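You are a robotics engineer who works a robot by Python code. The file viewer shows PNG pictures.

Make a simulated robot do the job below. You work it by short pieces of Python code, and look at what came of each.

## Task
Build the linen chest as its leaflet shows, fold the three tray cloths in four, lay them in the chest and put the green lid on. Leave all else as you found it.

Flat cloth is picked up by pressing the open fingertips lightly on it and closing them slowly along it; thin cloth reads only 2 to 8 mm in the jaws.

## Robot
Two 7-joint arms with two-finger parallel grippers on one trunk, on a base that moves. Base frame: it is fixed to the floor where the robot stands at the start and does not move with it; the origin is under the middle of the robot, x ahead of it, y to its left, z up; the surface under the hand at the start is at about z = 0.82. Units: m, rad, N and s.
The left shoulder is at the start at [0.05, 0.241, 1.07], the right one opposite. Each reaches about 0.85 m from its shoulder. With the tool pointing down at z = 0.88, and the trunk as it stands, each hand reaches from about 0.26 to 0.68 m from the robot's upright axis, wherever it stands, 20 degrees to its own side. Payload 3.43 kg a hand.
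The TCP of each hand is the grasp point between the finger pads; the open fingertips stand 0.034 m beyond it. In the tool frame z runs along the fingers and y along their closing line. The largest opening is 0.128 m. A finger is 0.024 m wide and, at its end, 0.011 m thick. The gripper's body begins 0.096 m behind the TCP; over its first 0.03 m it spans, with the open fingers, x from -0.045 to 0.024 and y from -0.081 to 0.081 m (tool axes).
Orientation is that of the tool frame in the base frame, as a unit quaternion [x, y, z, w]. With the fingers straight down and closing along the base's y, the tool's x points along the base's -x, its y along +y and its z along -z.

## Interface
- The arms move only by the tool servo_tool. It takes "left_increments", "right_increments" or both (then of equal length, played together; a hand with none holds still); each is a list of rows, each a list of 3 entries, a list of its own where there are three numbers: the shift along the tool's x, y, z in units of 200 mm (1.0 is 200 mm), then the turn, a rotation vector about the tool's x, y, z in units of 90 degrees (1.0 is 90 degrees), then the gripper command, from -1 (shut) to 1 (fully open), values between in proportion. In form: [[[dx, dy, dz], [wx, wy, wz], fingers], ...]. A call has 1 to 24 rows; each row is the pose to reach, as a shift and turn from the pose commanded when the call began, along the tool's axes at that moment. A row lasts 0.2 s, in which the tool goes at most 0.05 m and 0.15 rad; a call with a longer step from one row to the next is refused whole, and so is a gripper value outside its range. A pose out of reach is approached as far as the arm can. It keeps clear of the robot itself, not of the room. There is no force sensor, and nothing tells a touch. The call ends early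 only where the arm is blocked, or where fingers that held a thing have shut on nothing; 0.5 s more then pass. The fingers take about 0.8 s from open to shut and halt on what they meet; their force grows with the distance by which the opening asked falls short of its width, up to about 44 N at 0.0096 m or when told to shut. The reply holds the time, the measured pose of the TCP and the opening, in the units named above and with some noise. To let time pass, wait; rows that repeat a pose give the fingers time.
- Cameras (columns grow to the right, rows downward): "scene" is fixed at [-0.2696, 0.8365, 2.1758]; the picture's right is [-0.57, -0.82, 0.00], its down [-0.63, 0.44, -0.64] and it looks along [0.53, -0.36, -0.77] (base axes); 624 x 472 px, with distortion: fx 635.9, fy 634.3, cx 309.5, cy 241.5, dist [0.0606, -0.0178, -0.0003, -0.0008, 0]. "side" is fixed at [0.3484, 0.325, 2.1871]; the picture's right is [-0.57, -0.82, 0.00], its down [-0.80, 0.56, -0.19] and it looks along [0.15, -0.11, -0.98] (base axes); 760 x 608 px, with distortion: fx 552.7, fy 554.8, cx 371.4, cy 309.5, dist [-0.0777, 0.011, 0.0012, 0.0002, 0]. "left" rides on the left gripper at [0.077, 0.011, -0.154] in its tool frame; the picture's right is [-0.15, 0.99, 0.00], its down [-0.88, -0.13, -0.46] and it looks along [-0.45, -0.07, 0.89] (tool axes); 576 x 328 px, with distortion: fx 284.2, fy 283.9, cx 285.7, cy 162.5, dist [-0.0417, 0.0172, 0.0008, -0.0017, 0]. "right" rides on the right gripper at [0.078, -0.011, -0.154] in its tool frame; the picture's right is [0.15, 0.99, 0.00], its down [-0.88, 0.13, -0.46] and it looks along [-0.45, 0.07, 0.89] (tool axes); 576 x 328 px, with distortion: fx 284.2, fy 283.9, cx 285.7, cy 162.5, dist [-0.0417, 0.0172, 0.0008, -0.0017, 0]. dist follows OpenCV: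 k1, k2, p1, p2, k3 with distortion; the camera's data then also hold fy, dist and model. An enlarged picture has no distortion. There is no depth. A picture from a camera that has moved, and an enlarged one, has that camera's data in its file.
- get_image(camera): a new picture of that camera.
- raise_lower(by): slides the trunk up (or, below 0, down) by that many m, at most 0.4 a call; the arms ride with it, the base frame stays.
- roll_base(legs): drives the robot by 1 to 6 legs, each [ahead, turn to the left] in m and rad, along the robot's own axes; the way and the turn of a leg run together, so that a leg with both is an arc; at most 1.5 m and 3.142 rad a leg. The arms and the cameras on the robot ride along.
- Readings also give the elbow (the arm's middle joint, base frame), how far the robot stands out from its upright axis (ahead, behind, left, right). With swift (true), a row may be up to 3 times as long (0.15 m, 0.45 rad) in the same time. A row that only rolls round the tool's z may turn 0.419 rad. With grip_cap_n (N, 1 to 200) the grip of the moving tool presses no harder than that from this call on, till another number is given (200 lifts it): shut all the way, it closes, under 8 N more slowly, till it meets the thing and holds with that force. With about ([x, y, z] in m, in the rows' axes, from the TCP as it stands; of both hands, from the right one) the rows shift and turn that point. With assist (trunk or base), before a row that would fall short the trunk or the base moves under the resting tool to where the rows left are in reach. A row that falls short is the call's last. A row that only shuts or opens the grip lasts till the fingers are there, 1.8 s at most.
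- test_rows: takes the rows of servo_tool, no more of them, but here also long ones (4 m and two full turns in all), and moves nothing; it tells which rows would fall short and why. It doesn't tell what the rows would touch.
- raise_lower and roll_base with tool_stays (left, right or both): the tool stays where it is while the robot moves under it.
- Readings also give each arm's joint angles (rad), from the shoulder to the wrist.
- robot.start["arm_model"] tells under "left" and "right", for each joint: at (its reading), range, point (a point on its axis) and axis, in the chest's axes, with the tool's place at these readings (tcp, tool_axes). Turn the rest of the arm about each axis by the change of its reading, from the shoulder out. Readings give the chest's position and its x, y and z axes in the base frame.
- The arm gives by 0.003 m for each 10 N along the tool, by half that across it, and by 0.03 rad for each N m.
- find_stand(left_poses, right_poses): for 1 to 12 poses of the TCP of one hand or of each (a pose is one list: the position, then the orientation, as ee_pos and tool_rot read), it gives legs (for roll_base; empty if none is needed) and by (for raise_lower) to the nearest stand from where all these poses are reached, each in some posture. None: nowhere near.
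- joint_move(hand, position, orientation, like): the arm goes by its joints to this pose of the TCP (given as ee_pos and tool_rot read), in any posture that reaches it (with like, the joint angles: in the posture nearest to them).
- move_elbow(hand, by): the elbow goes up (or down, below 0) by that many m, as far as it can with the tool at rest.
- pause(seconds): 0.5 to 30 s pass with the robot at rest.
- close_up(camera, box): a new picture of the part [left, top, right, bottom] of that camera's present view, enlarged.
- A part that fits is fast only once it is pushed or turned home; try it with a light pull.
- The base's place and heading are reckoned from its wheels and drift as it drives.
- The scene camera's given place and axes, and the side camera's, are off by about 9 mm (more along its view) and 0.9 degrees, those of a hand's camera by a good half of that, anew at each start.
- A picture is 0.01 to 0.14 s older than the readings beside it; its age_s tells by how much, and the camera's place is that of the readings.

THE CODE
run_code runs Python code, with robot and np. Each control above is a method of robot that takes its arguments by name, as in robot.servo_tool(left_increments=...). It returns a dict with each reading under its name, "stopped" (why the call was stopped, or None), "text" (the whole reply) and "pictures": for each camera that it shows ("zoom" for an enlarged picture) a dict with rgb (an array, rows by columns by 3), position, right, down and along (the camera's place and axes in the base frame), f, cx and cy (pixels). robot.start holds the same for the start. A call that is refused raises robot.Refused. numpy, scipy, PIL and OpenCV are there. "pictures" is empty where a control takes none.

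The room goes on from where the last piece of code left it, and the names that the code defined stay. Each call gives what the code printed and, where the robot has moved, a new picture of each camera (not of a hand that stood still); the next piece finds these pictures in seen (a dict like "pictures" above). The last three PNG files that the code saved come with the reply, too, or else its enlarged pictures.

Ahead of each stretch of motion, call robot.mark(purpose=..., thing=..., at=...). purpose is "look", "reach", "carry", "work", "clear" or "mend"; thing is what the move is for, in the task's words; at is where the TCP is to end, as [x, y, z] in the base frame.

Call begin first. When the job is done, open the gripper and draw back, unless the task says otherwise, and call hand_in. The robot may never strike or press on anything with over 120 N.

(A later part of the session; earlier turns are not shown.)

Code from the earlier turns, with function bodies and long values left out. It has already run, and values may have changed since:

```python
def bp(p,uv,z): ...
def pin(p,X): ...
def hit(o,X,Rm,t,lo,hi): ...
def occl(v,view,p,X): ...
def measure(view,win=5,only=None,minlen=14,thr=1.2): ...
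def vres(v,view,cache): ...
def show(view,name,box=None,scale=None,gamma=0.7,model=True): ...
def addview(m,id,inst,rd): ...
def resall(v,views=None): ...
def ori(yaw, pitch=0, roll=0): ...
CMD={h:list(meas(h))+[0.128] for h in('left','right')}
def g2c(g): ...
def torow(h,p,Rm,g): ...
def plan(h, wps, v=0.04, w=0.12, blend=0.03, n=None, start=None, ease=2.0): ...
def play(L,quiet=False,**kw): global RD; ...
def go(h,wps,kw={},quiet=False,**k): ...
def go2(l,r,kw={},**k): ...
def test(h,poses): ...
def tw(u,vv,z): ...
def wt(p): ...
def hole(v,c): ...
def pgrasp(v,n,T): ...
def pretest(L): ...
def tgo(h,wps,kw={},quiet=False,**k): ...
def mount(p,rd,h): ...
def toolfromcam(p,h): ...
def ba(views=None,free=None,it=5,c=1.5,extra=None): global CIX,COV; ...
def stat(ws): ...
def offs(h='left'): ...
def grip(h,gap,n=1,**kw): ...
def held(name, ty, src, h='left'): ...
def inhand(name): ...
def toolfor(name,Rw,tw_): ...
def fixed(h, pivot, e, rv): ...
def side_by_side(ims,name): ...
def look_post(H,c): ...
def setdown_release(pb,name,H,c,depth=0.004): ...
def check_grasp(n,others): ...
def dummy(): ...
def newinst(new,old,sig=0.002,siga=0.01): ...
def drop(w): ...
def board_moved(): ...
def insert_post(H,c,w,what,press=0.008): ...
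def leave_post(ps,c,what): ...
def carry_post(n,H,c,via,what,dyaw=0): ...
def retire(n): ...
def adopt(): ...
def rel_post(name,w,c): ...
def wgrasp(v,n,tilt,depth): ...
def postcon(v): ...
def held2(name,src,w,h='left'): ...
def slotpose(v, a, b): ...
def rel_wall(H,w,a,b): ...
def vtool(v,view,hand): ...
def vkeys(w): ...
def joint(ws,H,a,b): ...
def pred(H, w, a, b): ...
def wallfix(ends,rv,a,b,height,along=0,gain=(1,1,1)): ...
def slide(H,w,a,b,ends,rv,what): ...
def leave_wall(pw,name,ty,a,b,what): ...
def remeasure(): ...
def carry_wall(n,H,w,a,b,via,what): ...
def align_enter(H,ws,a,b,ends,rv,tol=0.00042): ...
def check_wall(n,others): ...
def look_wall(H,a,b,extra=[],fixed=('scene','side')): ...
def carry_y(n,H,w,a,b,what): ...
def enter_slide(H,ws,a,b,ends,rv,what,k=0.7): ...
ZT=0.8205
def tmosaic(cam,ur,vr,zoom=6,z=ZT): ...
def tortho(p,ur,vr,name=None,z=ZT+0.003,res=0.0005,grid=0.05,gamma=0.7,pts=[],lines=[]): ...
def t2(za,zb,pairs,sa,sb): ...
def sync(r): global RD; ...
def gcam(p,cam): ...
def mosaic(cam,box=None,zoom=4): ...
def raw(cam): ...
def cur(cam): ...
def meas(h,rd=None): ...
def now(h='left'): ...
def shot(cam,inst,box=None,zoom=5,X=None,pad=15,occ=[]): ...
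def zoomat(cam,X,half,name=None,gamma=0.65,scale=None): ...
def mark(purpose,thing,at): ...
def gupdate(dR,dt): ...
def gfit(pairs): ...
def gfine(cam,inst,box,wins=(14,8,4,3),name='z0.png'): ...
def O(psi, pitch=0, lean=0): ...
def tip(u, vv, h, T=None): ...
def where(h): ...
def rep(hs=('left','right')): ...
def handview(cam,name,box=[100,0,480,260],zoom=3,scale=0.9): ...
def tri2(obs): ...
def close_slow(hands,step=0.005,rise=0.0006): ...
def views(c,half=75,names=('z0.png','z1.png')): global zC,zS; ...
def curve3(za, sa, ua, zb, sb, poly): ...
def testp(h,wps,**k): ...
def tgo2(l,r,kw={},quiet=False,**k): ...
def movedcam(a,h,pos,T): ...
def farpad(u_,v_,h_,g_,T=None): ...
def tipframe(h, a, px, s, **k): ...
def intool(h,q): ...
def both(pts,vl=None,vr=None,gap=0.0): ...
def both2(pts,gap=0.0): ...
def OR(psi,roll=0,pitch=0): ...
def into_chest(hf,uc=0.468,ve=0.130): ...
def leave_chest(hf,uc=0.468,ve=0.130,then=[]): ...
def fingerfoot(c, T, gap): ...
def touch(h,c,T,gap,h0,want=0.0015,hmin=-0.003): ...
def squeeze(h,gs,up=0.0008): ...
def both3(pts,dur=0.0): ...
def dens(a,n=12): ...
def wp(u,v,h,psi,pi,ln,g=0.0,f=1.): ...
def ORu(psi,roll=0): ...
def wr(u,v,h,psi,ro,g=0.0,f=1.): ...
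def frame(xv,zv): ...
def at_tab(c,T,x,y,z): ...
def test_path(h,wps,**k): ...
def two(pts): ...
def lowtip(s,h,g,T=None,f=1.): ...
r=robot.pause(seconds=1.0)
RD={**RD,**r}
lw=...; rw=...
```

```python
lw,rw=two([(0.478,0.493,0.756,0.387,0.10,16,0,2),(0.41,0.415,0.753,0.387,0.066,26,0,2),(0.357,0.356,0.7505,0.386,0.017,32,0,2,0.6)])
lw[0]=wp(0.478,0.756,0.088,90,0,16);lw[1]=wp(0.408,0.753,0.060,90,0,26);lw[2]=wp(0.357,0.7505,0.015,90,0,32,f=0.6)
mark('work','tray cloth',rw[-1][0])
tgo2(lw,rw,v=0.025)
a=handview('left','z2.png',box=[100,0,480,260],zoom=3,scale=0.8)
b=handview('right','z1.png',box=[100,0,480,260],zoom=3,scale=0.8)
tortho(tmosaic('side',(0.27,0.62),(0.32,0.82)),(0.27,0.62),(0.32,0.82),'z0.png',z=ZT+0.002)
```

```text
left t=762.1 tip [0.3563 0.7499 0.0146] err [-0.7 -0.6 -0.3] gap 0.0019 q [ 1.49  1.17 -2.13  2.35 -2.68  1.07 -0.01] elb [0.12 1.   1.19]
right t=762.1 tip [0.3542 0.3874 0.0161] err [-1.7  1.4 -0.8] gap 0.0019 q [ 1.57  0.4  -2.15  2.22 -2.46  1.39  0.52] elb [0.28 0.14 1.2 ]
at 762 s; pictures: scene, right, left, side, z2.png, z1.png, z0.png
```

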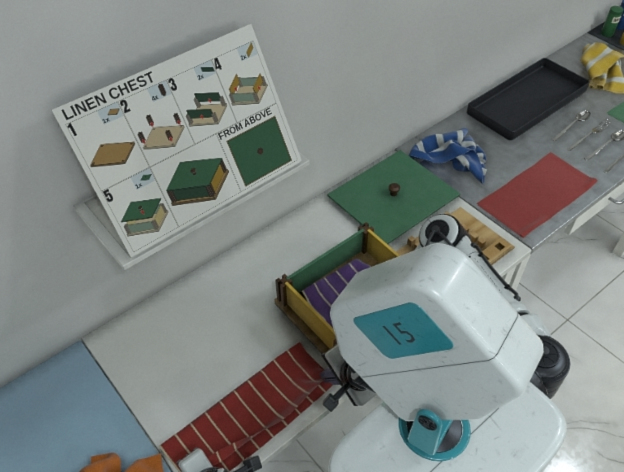

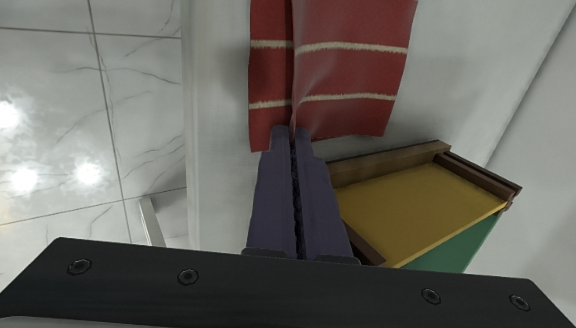

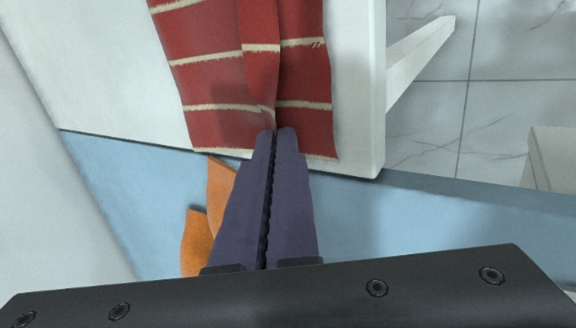

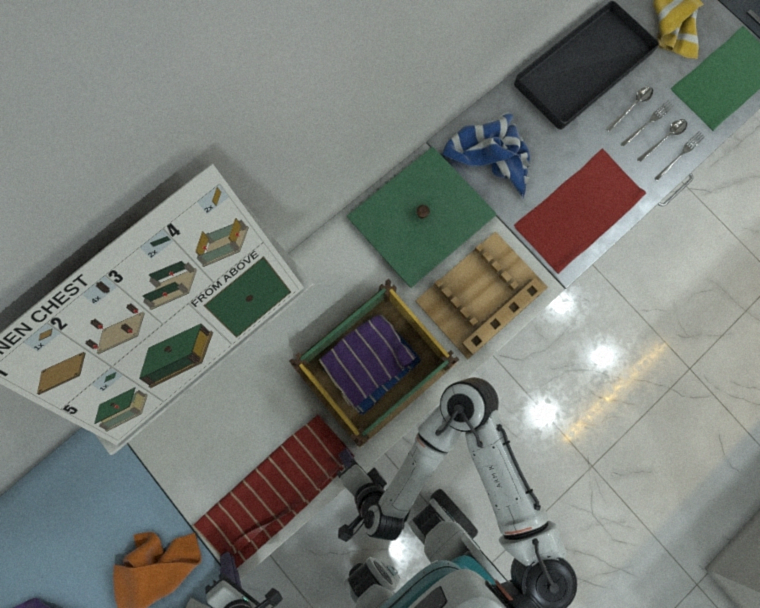

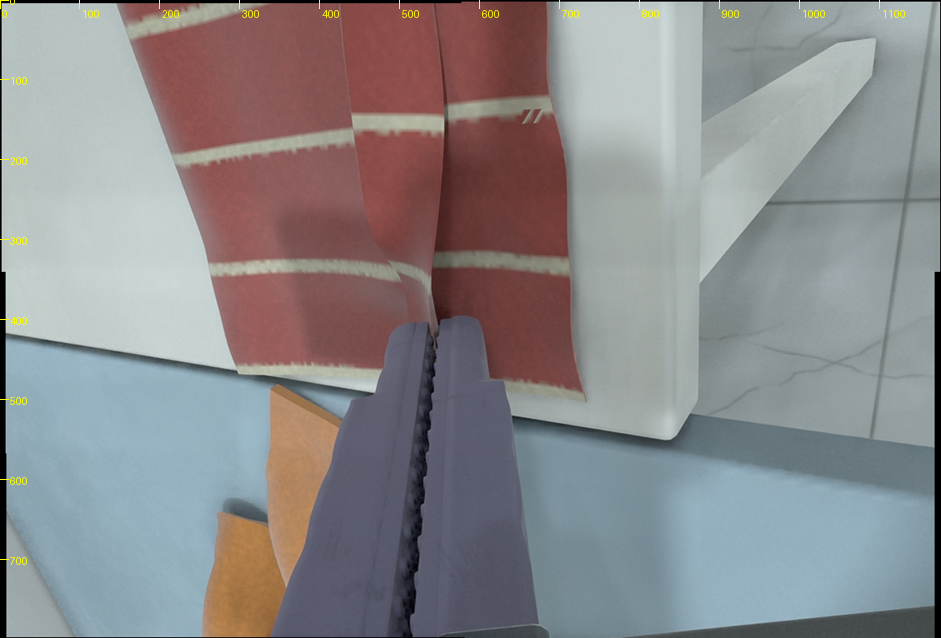

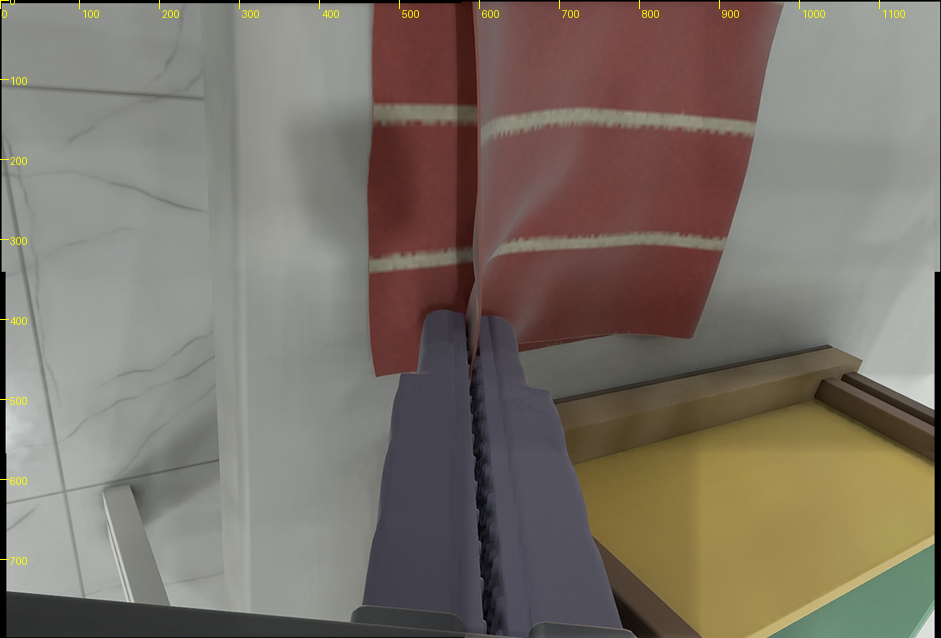

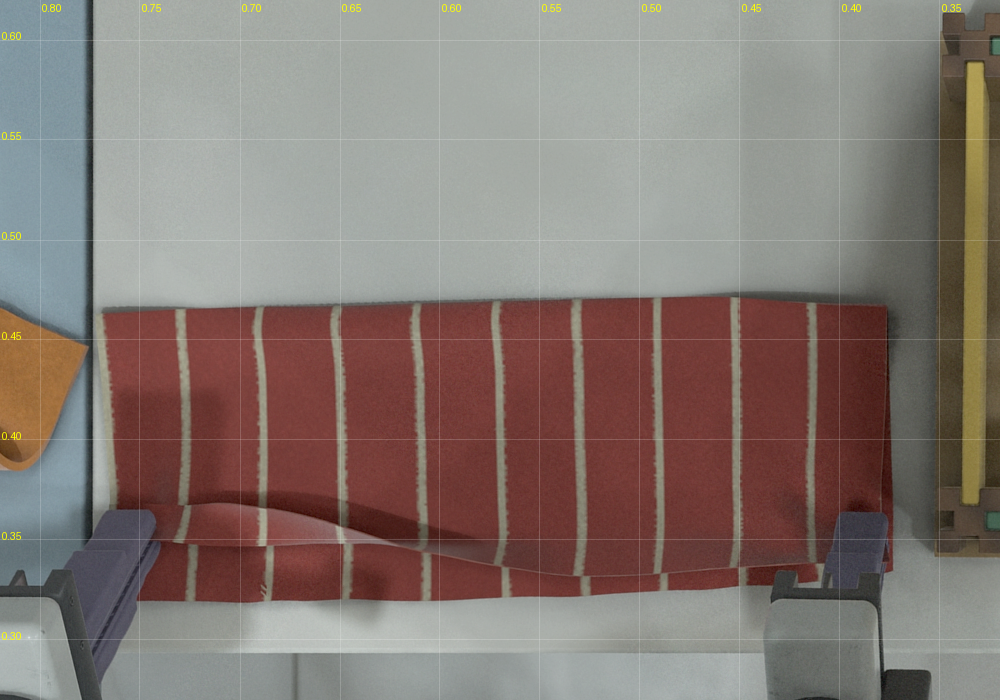

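```python
lw0=wp(0.357,0.7505,0.019,90,0,32,g=0.024);rw0=wp(0.356,0.386,0.022,-90,2,32,g=0.024)
mark('clear','tray cloth',tip(0.36,0.50,0.11,O(-25,0,2)))
play({'left':[lw0[:3]]*4,'right':[rw0[:3]]*4},quiet=True)
lw=[wp(0.325,0.7505,0.024,90,0,28,g=0.024,f=0.5),wp(0.305,0.7505,0.045,90,0,24,g=0.024,f=0.7),wp(0.30,0.755,0.12,90,0,15,g=0.03),wp(0.32,0.80,0.2,90,0,5,g=0.04)]
rw=[wp(0.335,0.386,0.031,-90,2,28,g=0.024,f=0.5),wp(0.312,0.386,0.05,-90,2,24,g=0.024,f=0.7),wp(0.30,0.40,0.12,-75,0,15,g=0.035),wp(0.35,0.48,0.12,-30,0,3,g=0.052)]
tgo2(lw,rw,v=0.035,w=0.14,blend=0.02)
tortho(tmosaic('side',(0.27,0.62),(0.32,0.82)),(0.27,0.62),(0.32,0.82),'z0.png',z=ZT+0.002)
tortho(tmosaic('scene',(0.27,0.62),(0.32,0.82)),(0.27,0.62),(0.32,0.82),'z1.png',z=ZT+0.002)
```

```text
left t=765.9 tip [0.3194 0.7992 0.1999] err [-0.7 -0.5 -0.1] gap 0.0399 q [ 2.03  1.27 -1.83  2.15 -1.42  1.59 -0.71] elb [0.09 1.02 1.26]
right t=765.9 tip [0.3483 0.4818 0.1195] err [-1.5  1.8 -0.5] gap 0.0512 q [ 1.77  0.23 -1.81  1.76 -1.46  1.35 -1.12] elb [0.29 0.19 1.27]
at 766 s; pictures: scene, right, left, side, z0.png, z1.png
```

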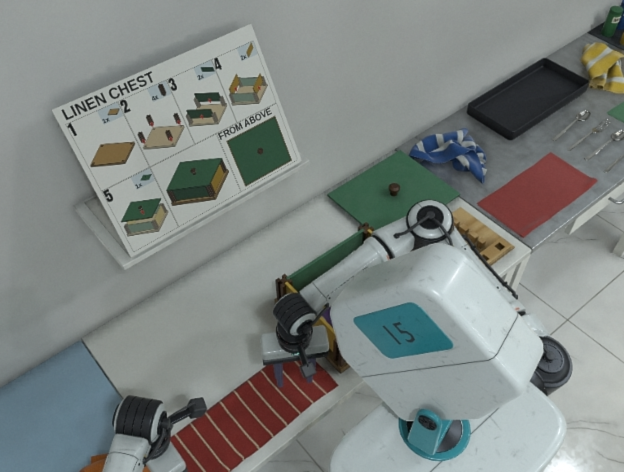

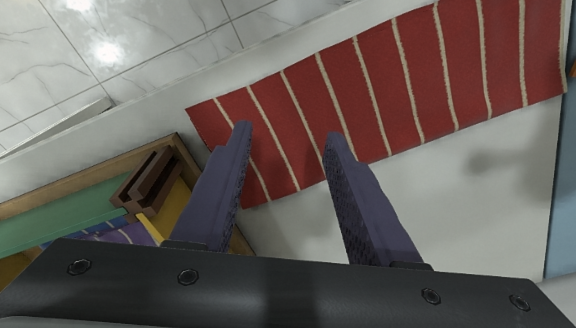

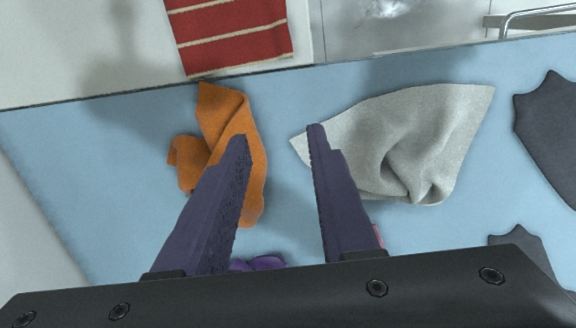

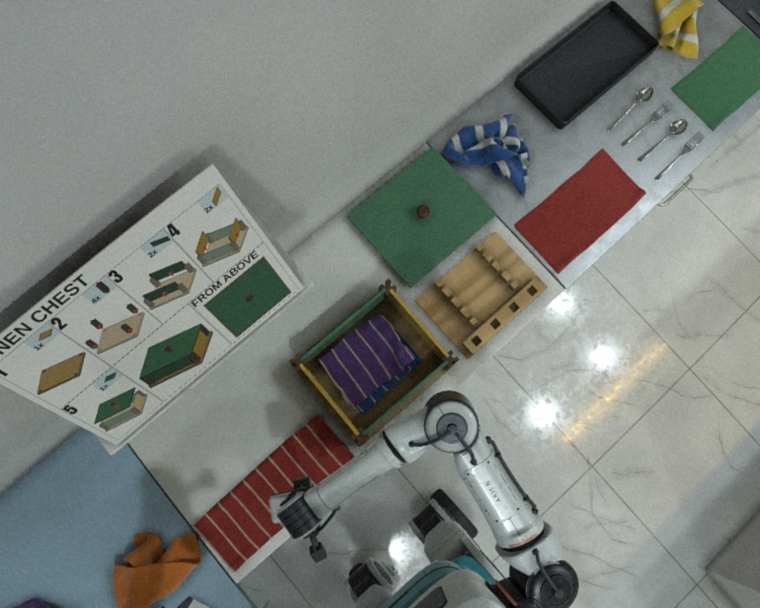

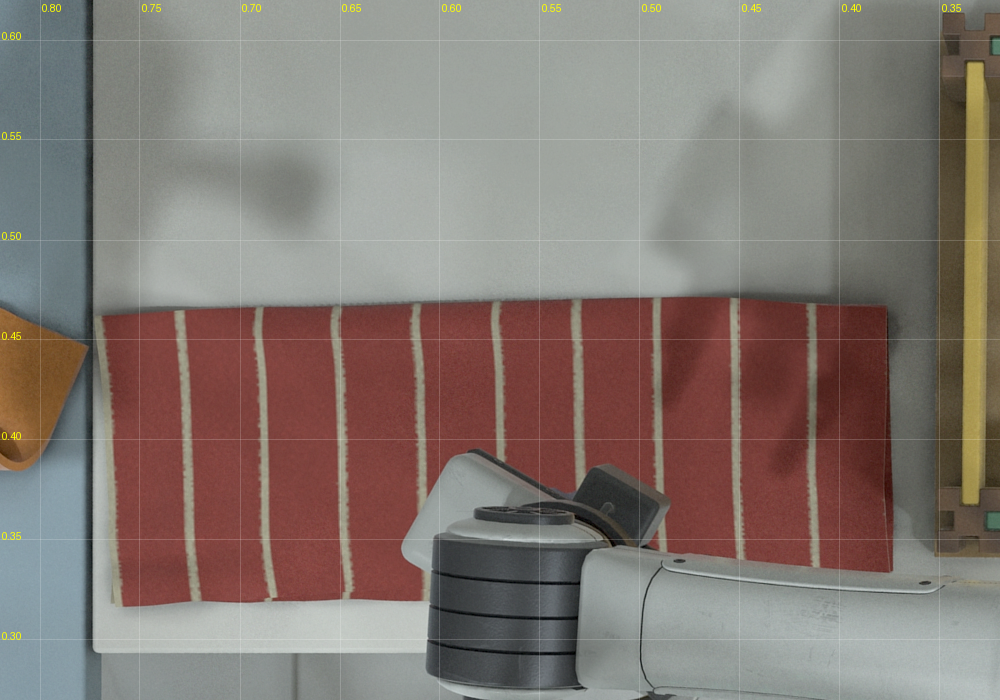

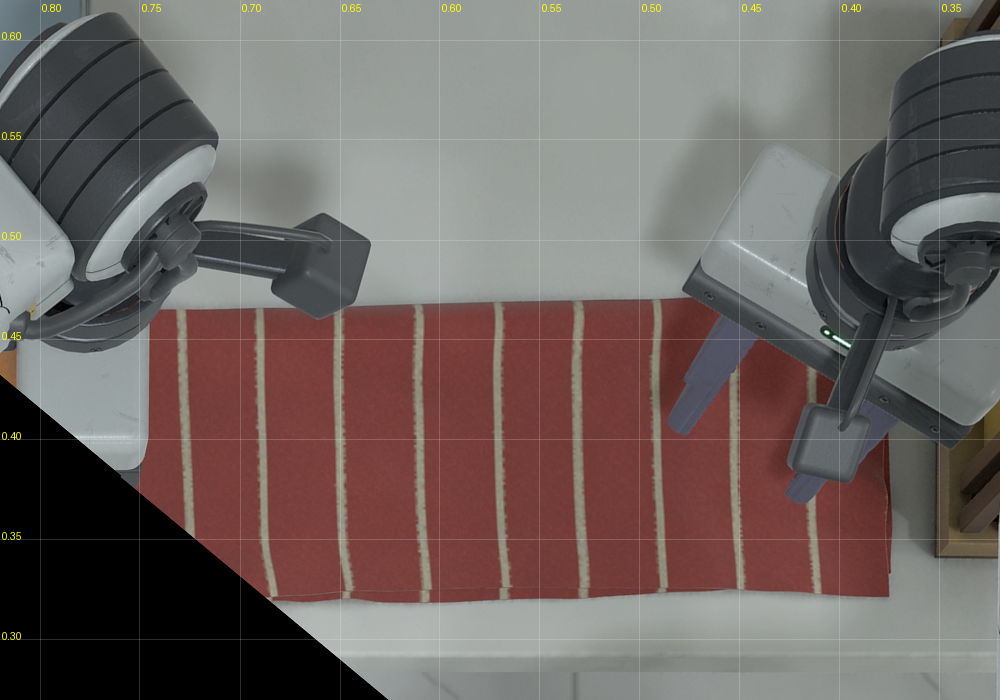

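```python
CMD['right'][:2]=list(now('right'))
cm=np.array([0.391,0.570]);Tm=O(1.5)
mark('reach','tray cloth',tip(*cm,0,Tm))
tgo('right',[wp(0.388,0.565,0.045,1.5,0,0,g=0.055),wp(*cm,0.009,1.5,0,0,g=0.055,f=0.6)],v=0.035,w=0.12)
zR=zoomat('right',tw(*cm,ZT),130,'z0.png',scale=1.8)
```

```text
right t=767.9 tip [0.3909 0.5706 0.0095] err [-0.1  0.5  0.5] gap 0.0541 q [ 1.5  -0.11 -1.87  1.18 -1.52  1.27 -1.87] elb [0.3  0.3  1.19]
at 768 s; pictures: scene, right, side, z0.png
```

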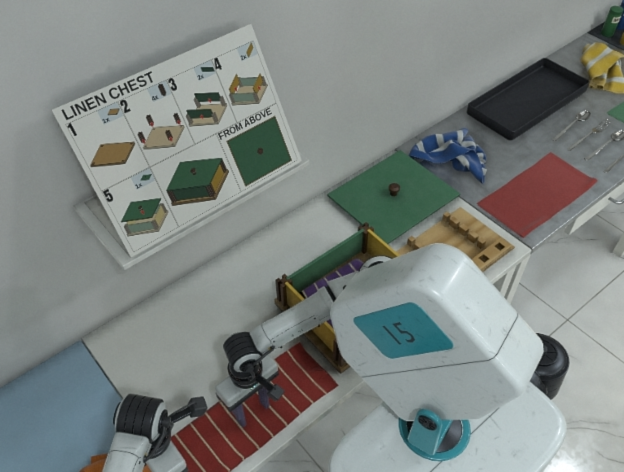

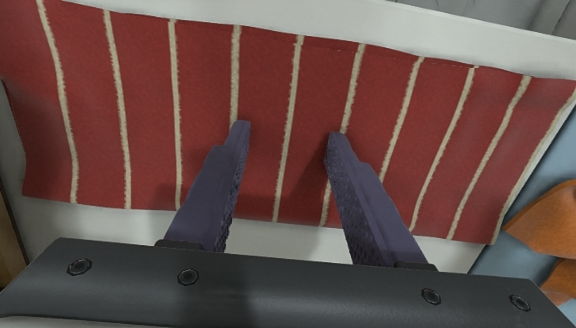

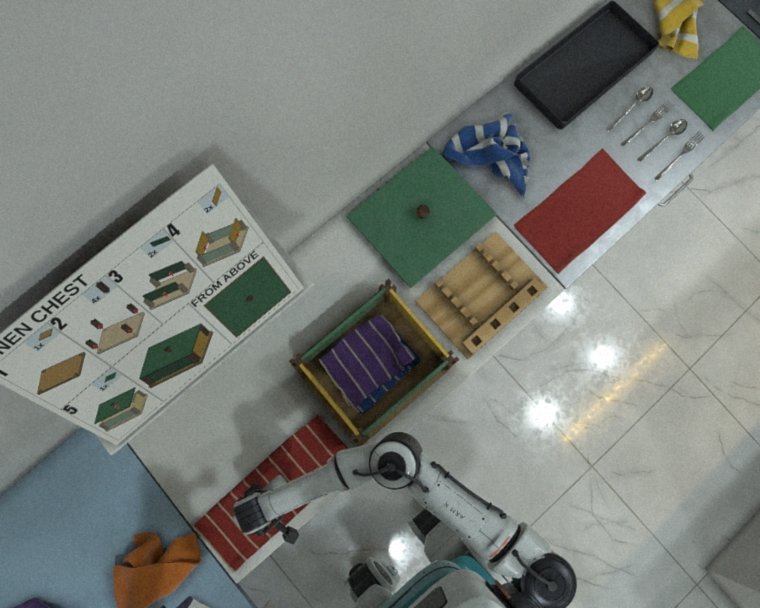

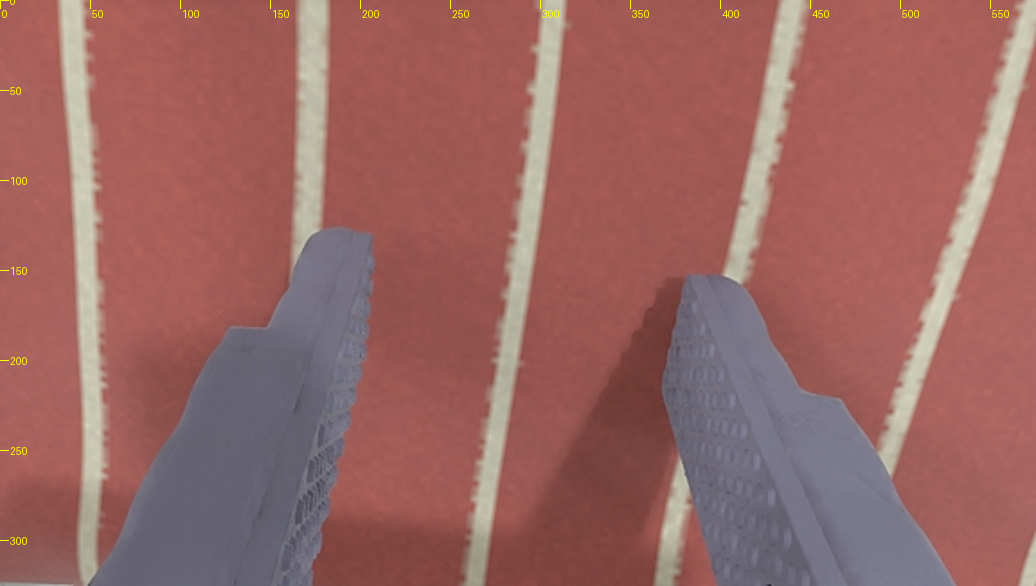

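```python
for p_ in [(553,5),(522,250),(495,450),(475,580)]:
    q=wt(bp(zR,(np.array([p_])+.5)/1.8-.5,ZT+0.002)[0]);q[2]-=ZT;print(p_,q.round(4),intool('right',q))
q=wt(bp(zR,(np.array([(515,300)])+.5)/1.8-.5,ZT+0.002)[0]);q[2]-=ZT;dy=intool('right',q)[1]
cm2=cm+np.array([0,np.clip(dy,-0.003,0.003)])
mark('work','tray cloth',tip(*cm2,0,Tm))
tgo('right',[wp(*cm2,-0.0014,1.5,0,0,g=0.055,f=0.35)],v=0.03)
print(offs('right')[0]*1e3)
squeeze('right',[0.051,0.047,0.043,0.039,0.035,0.031,0.027,0.023,0.023])
zR=zoomat('right',tw(*cm,ZT),160,'z0.png',scale=1.8)
zC=zoomat('scene',tw(0.38,0.57,ZT+0.02),50,'z1.png',scale=1.7)
```

```text
(553, 5) [0.3386 0.5673 0.002 ] [ 0.0523 -0.002   0.0076]
(522, 250) [0.3812 0.5693 0.002 ] [ 0.0097 -0.0011  0.0075]
(495, 450) [0.4234 0.5709 0.002 ] [-0.0325 -0.0006  0.0074]
(475, 580) [0.4555 0.5717 0.002 ] [-0.0647 -0.0007  0.0074]
right t=768.6 tip [0.3918 0.5694 0.001 ] err [0.7 0.3 2.4] gap 0.0541 q [ 1.48 -0.11 -1.88  1.17 -1.54  1.26 -1.87] elb [0.3  0.3  1.18]
[0.5191 0.5374 2.3481]
right t=796.6 tip [0.3916 0.5694 0.001 ] err [0.4 0.4 2.4] gap 0.0236 q [ 1.48 -0.11 -1.88  1.17 -1.54  1.26 -1.87] elb [0.3  0.3  1.18]
at 797 s; pictures: scene, right, side, z0.png, z1.png
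```

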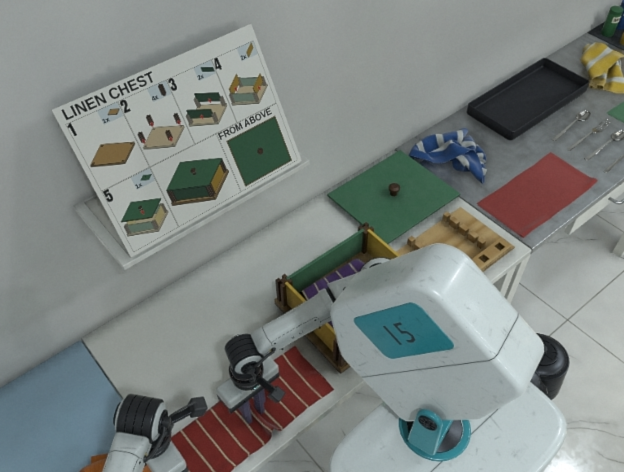

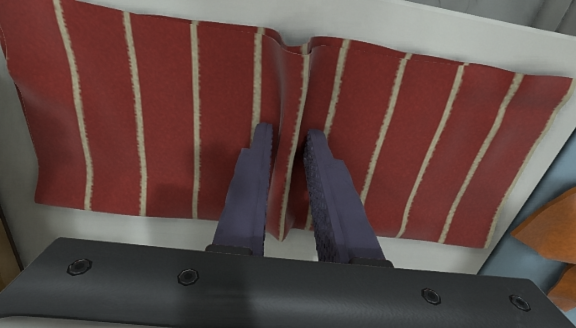

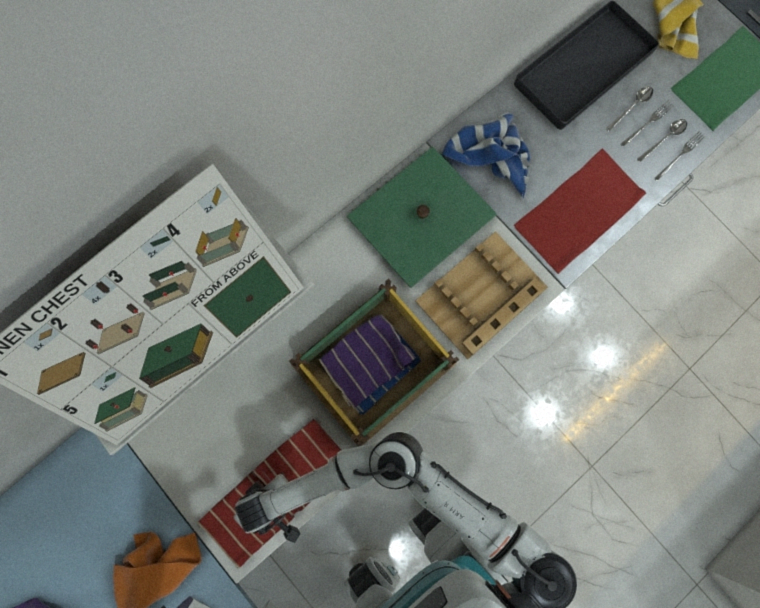

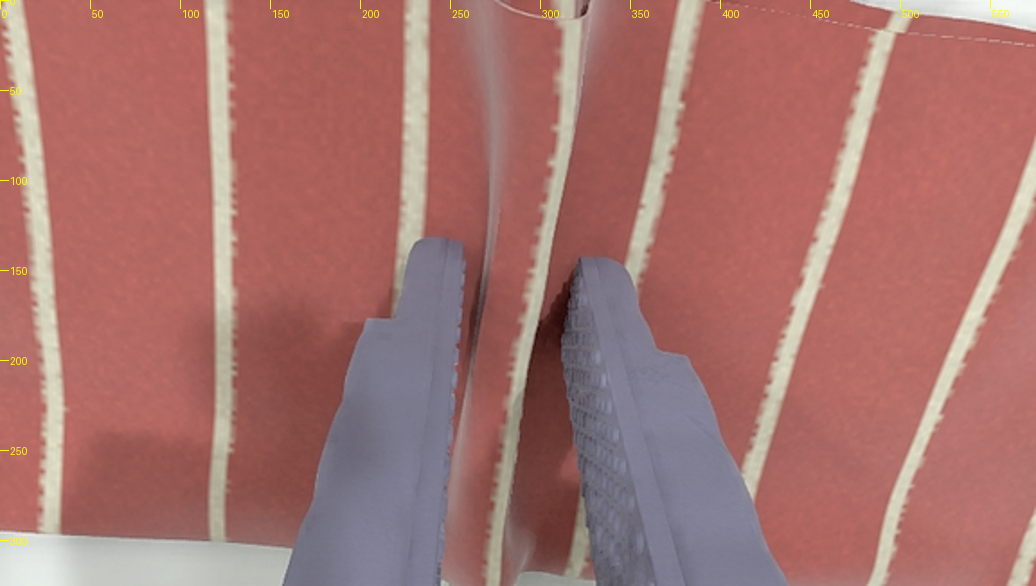

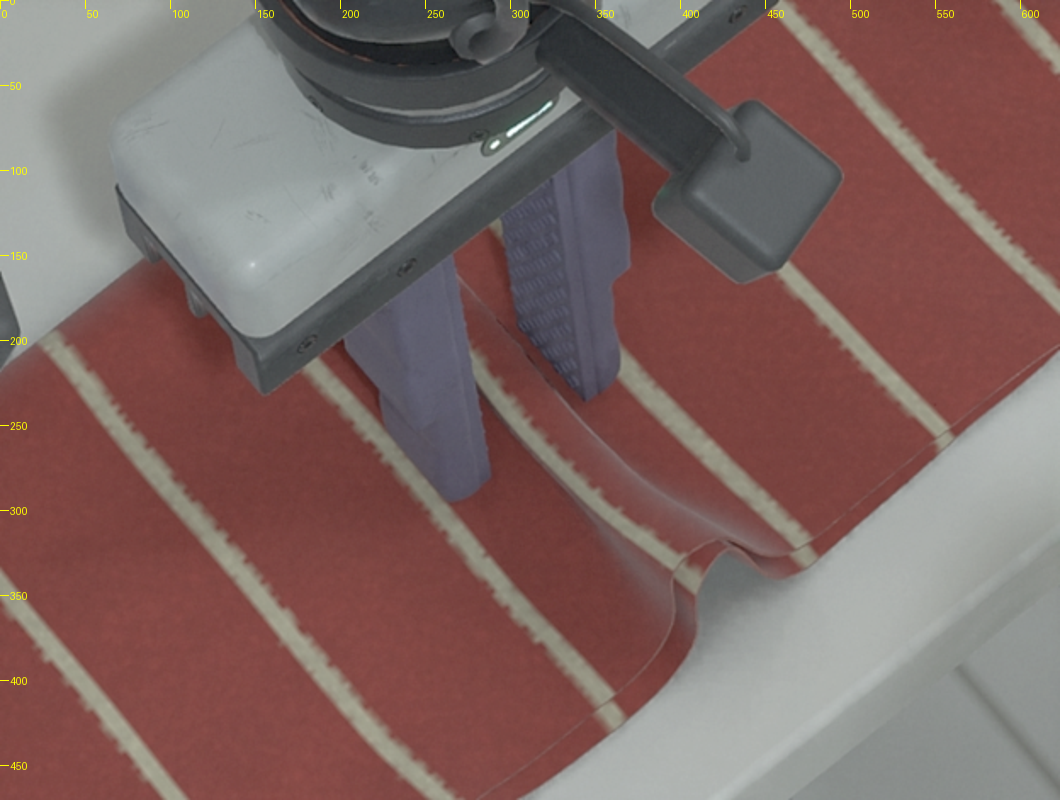

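```python
rows=[wp(*cm2,h_,1.5,0,0,g=g_)[:3] for h_,g_ in [(-0.0012,0.019),(-0.0008,0.015),(-0.0002,0.011),(0.0004,0.007),(0.001,0.0035),(0.0016,0.0035),(0.0024,0.0),(0.003,0.0),(0.0035,0.0)]]
play({'right':rows})
tgo('right',[wp(0.393,0.566,0.05,1,0,0)],v=0.02)
views((0.39,0.566,ZT+0.03),75)
a=handview('right','z2.png',box=[60,0,520,328],zoom=3,scale=0.7)
```

```text
right t=799.8 tip [0.3908 0.5693 0.0039] err [-0.4  0.2  0.4] gap 0.0083 q [ 1.49 -0.11 -1.88  1.18 -1.54  1.26 -1.86] elb [0.29 0.3  1.18]
right t=801.1 tip [0.3934 0.5661 0.0514] err [0.3 0.2 1.4] gap 0.0083 q [ 1.57 -0.08 -1.82  1.23 -1.49  1.34 -1.85] elb [0.3  0.29 1.21]
at 801 s; pictures: scene, right, side, z0.png, z1.png, z2.png
```

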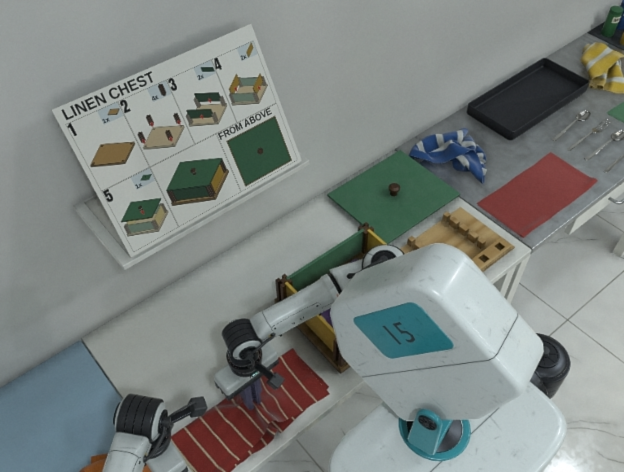

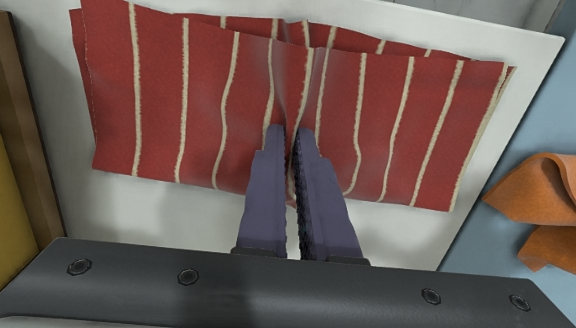

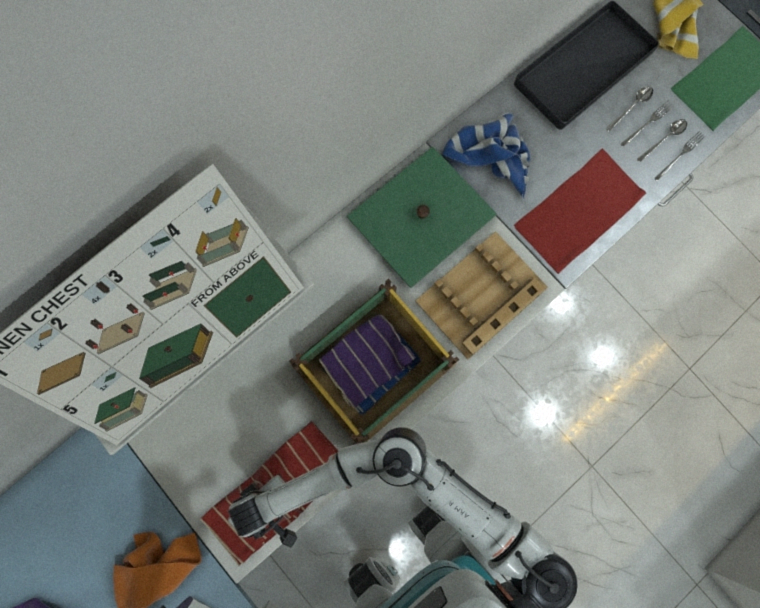

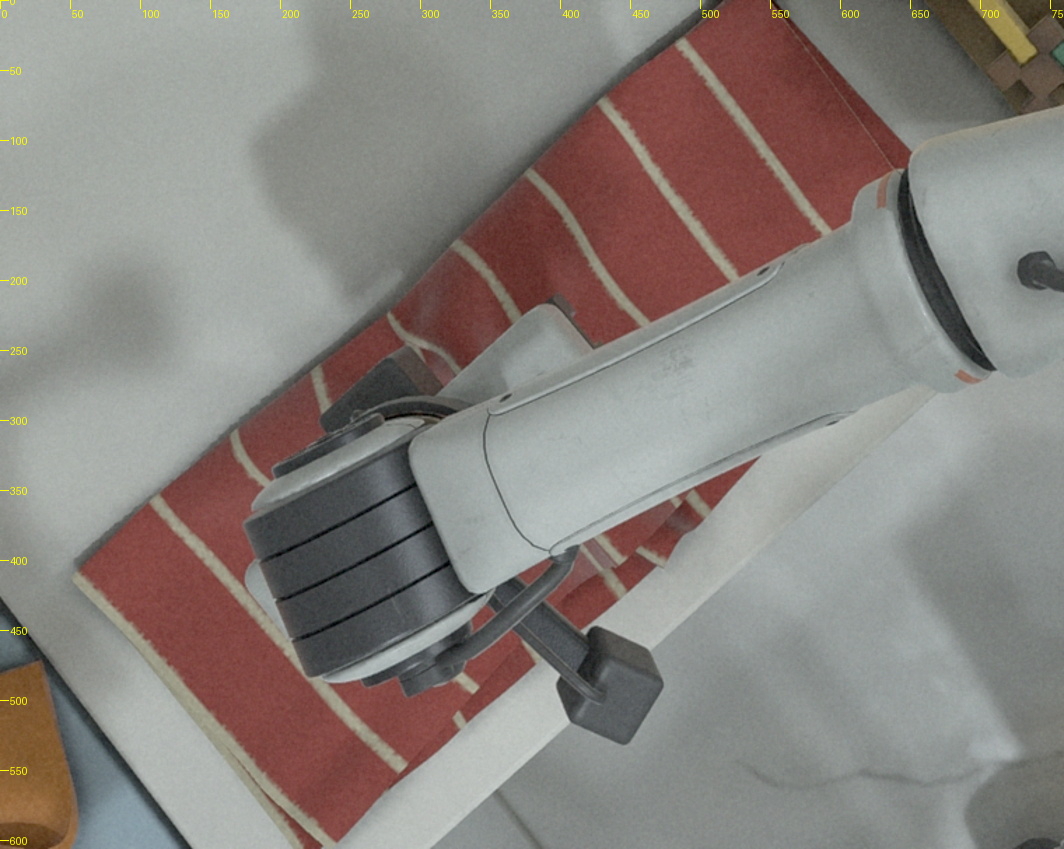

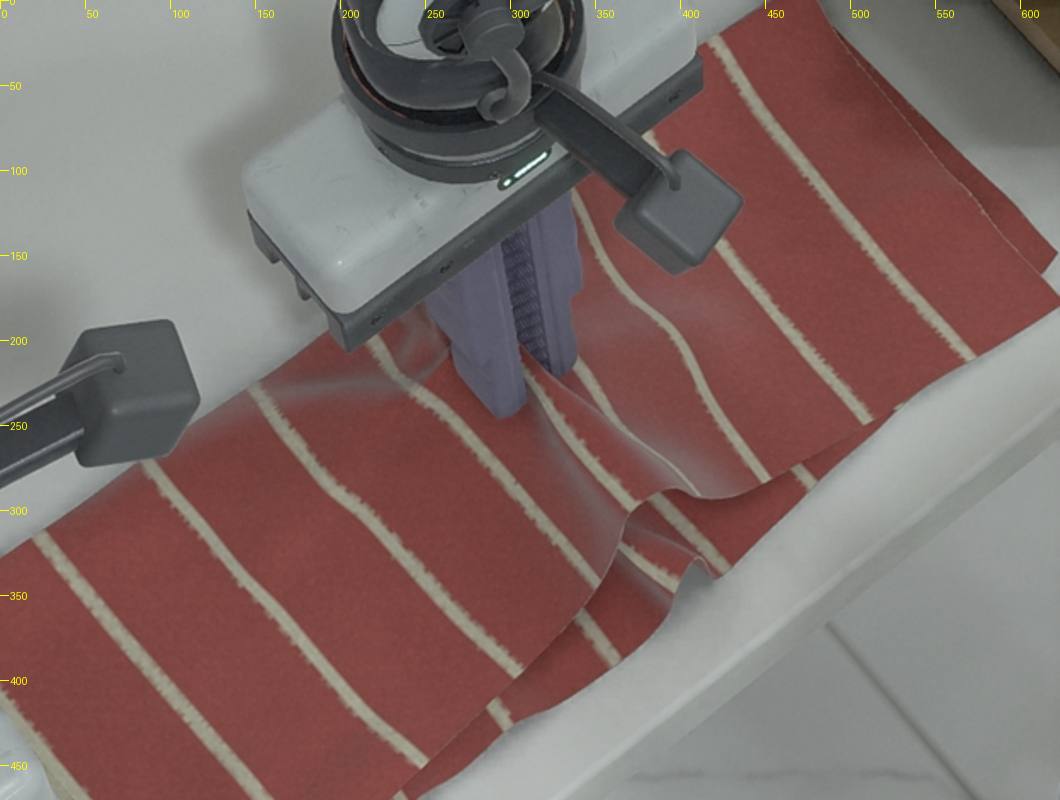

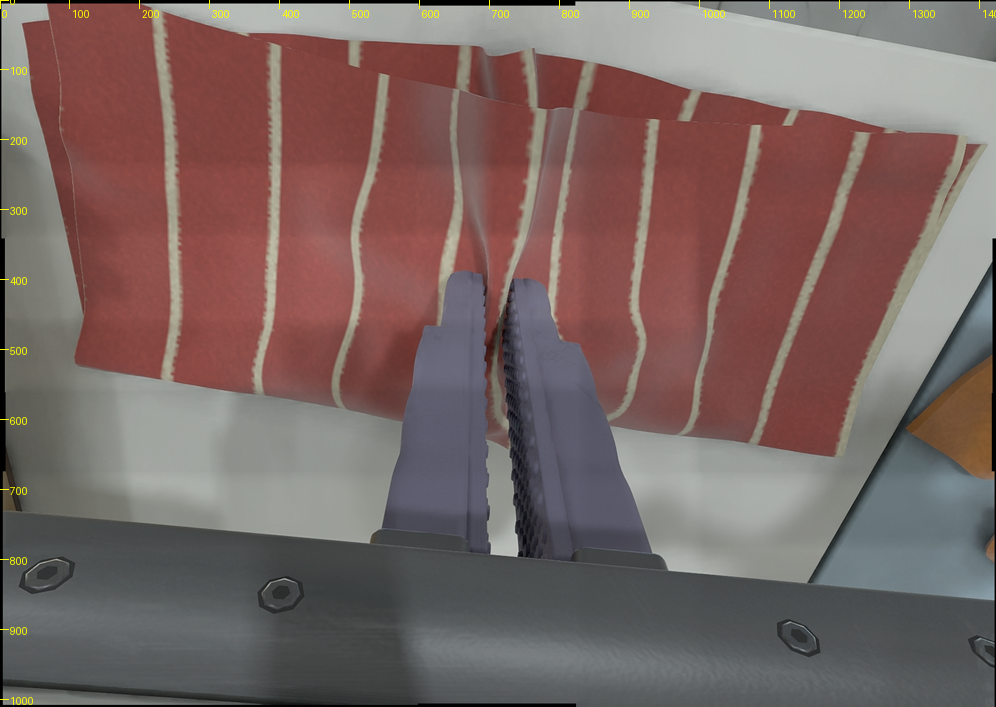

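```python
mark('mend','tray cloth',tip(0.391,0.572,0.0,Tm))
tgo('right',[wp(0.3905,0.569,0.021,1.5,0,0)],v=0.014,quiet=True)
play({'right':[wp(0.3905,0.569+dv_,h_,1.5,0,0,g=g_)[:3] for dv_,h_,g_ in [(0,0.0205,0.014),(0.001,0.020,0.022),(0.002,0.019,0.030),(0.003,0.018,0.038),(0.003,0.017,0.038)]]})
zR=zoomat('right',tw(0.385,0.57,ZT+0.02),150,'z0.png',scale=1.8)
zC=zoomat('scene',tw(0.38,0.57,ZT+0.02),50,'z1.png',scale=1.7)
```

```text
right t=804.1 tip [0.3908 0.5724 0.0179] err [0.1 0.2 0.9] gap 0.0381 q [ 1.51 -0.11 -1.86  1.19 -1.53  1.28 -1.85] elb [0.3  0.3  1.19]
at 804 s; pictures: scene, right, side, z0.png, z1.png
```

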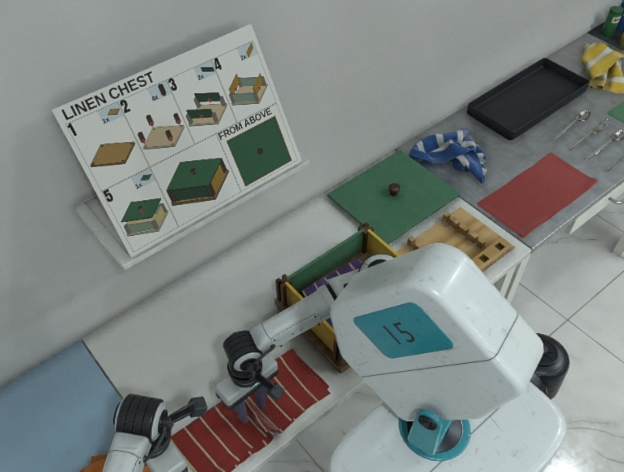

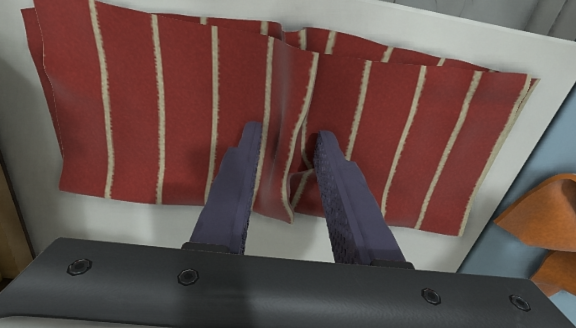

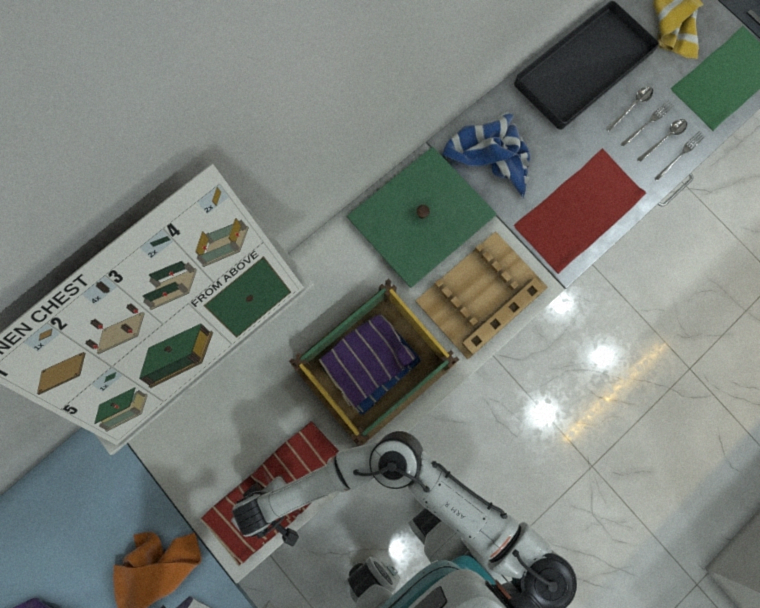

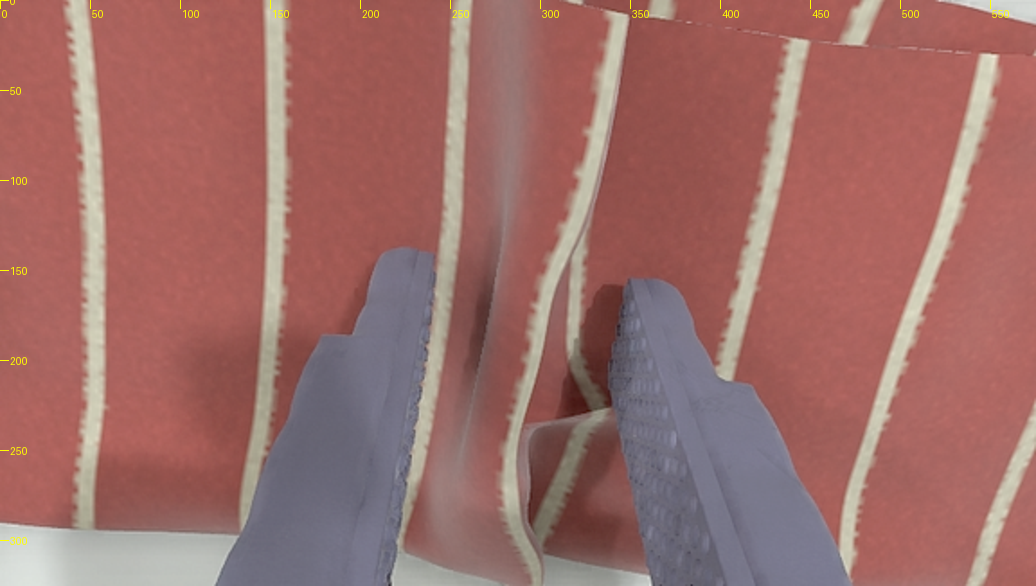

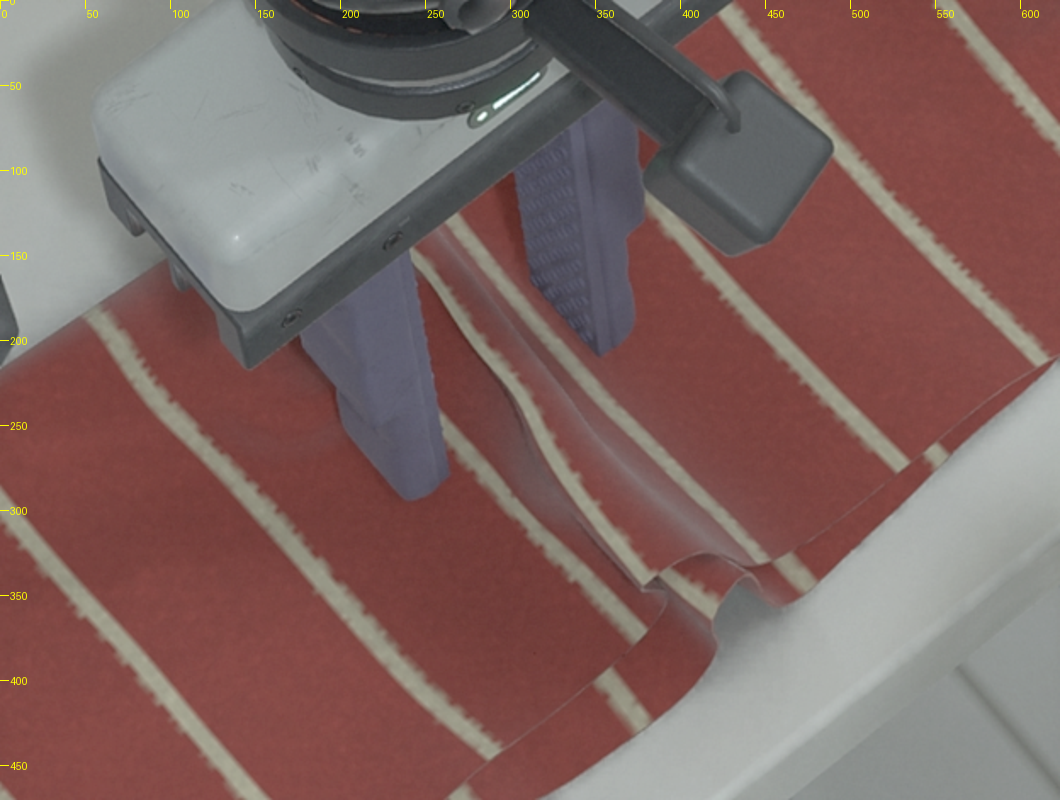

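```python
def onT(z_,p_,s_,h_=0.003):
    q=wt(bp(z_,(np.array([p_])+.5)/s_-.5,ZT+h_)[0]);return q[:2].round(4)
print('s4',[onT(zC,p_,1.7) for p_ in [(450,430),(540,540),(642,637)]],[onT(zR,p_,1.8) for p_ in [(578,260),(573,340)]])
print('s6',[onT(zC,p_,1.7) for p_ in [(455,215),(560,345),(660,465),(765,562)]],[onT(zR,p_,1.8) for p_ in [(460,20),(452,200),(440,330),(425,450)]])
print('s3',[onT(zC,p_,1.7) for p_ in [(180,440),(330,610),(497,753)]],'s7',[onT(zC,p_,1.7) for p_ in [(650,200),(780,345),(903,468)]])
print('bottom s4',[onT(zC,p_,1.7,0.001) for p_ in [(603,678),(645,727)]],'s6',[onT(zC,p_,1.7,0.001) for p_ in [(783,556),(812,588)]],'s3',onT(zC,(458,793),1.7,0.001),'s7',onT(zC,(938,455),1.7,0.001))
polyC=[(415,255),(470,335),(520,390),(560,465),(610,540),(650,582)]
for p_ in [(617,15),(595,150),(560,260),(530,350),(512,430)]: print('crest',curve3(zR,1.8,p_,zC,1.7,polyC)[:2])
tortho(tmosaic('scene',(0.27,0.62),(0.32,0.82)),(0.27,0.62),(0.32,0.82),'z1.png',z=ZT+0.002)
```

```text
s4 [array([0.3929, 0.5831]), array([0.361, 0.583]), array([0.3305, 0.5794])] [array([0.3814, 0.5833]), array([0.4005, 0.5859])]
s6 [array([0.4322, 0.5532]), array([0.3934, 0.5537]), array([0.3581, 0.5537]), array([0.327 , 0.5498])] [array([0.3368, 0.5512]), array([0.3724, 0.5544]), array([0.4027, 0.5557]), array([0.4348, 0.5562])]
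s3 [array([0.4277, 0.6284]), array([0.3767, 0.6257]), array([0.3298, 0.6171])] s7 [array([0.4079, 0.5186]), array([0.3633, 0.5176]), array([0.3248, 0.5147])]
bottom s4 [array([0.3294, 0.5905]), array([0.3155, 0.5901])] s6 [array([0.3264, 0.5456]), array([0.317 , 0.5452])] s3 [0.3289 0.6279] s7 [0.3231 0.5067]
crest (array([0.3281, 0.5772, 0.0322]), 0.0)
crest (array([0.3498, 0.5776, 0.035 ]), 0.0)
crest (array([0.3697, 0.5751, 0.0373]), 0.0)
crest (array([0.3908, 0.5733, 0.0322]), 0.0001)
crest (array([0.4087, 0.5726, 0.0332]), 0.0002)
at 804 s; pictures: z1.png
```

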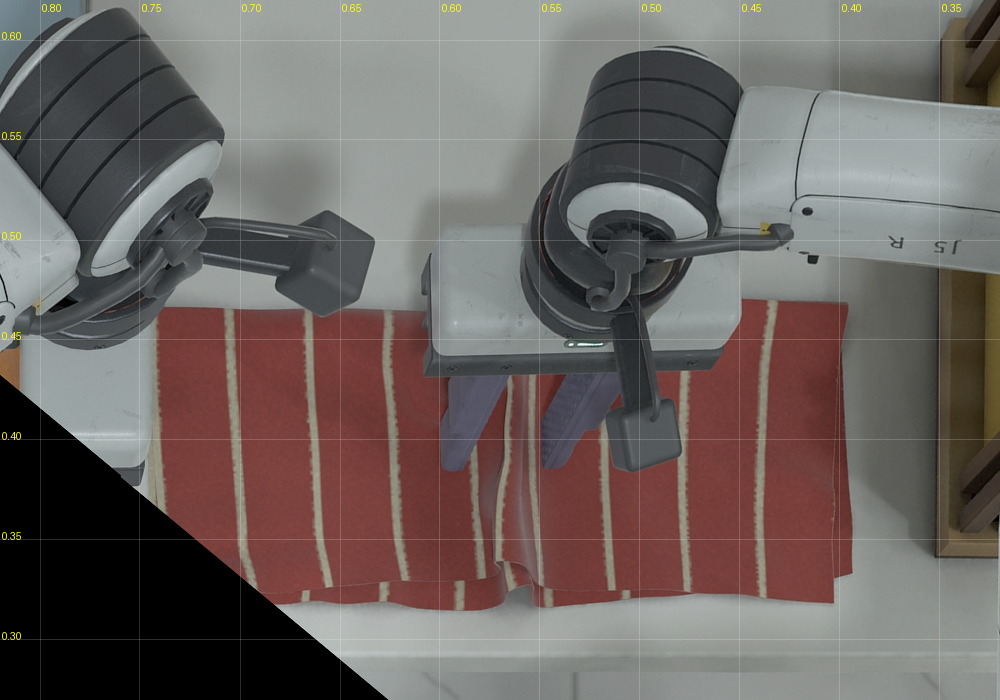

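```python
vv=0.5705
rows=[wp(0.390,v_,h_,1.5,0,0,g=g_)[:3] for v_,h_,g_ in [(0.572,0.013,0.038),(0.571,0.008,0.038),(vv,0.0045,0.034),(vv,0.0032,0.030),(vv,0.003,0.026),(vv,0.0032,0.022),(vv,0.003,0.018),(vv,0.0032,0.014),(vv,0.003,0.010),(vv,0.0033,0.006),(vv,0.0036,0.0),(vv,0.004,0.0),(vv,0.0043,0.0)]]
play({'right':rows})
zR=zoomat('right',tw(0.385,0.57,ZT+0.02),150,'z0.png',scale=1.8)
zC=zoomat('scene',tw(0.38,0.57,ZT+0.02),50,'z1.png',scale=1.7)
```

```text
right t=807.9 tip [0.3898 0.5707 0.0049] err [-0.4  0.1  0.6] gap 0.0026 q [ 1.49 -0.11 -1.87  1.18 -1.54  1.26 -1.86] elb [0.3  0.3  1.18]
at 808 s; pictures: scene, right, side, z0.png, z1.png
```

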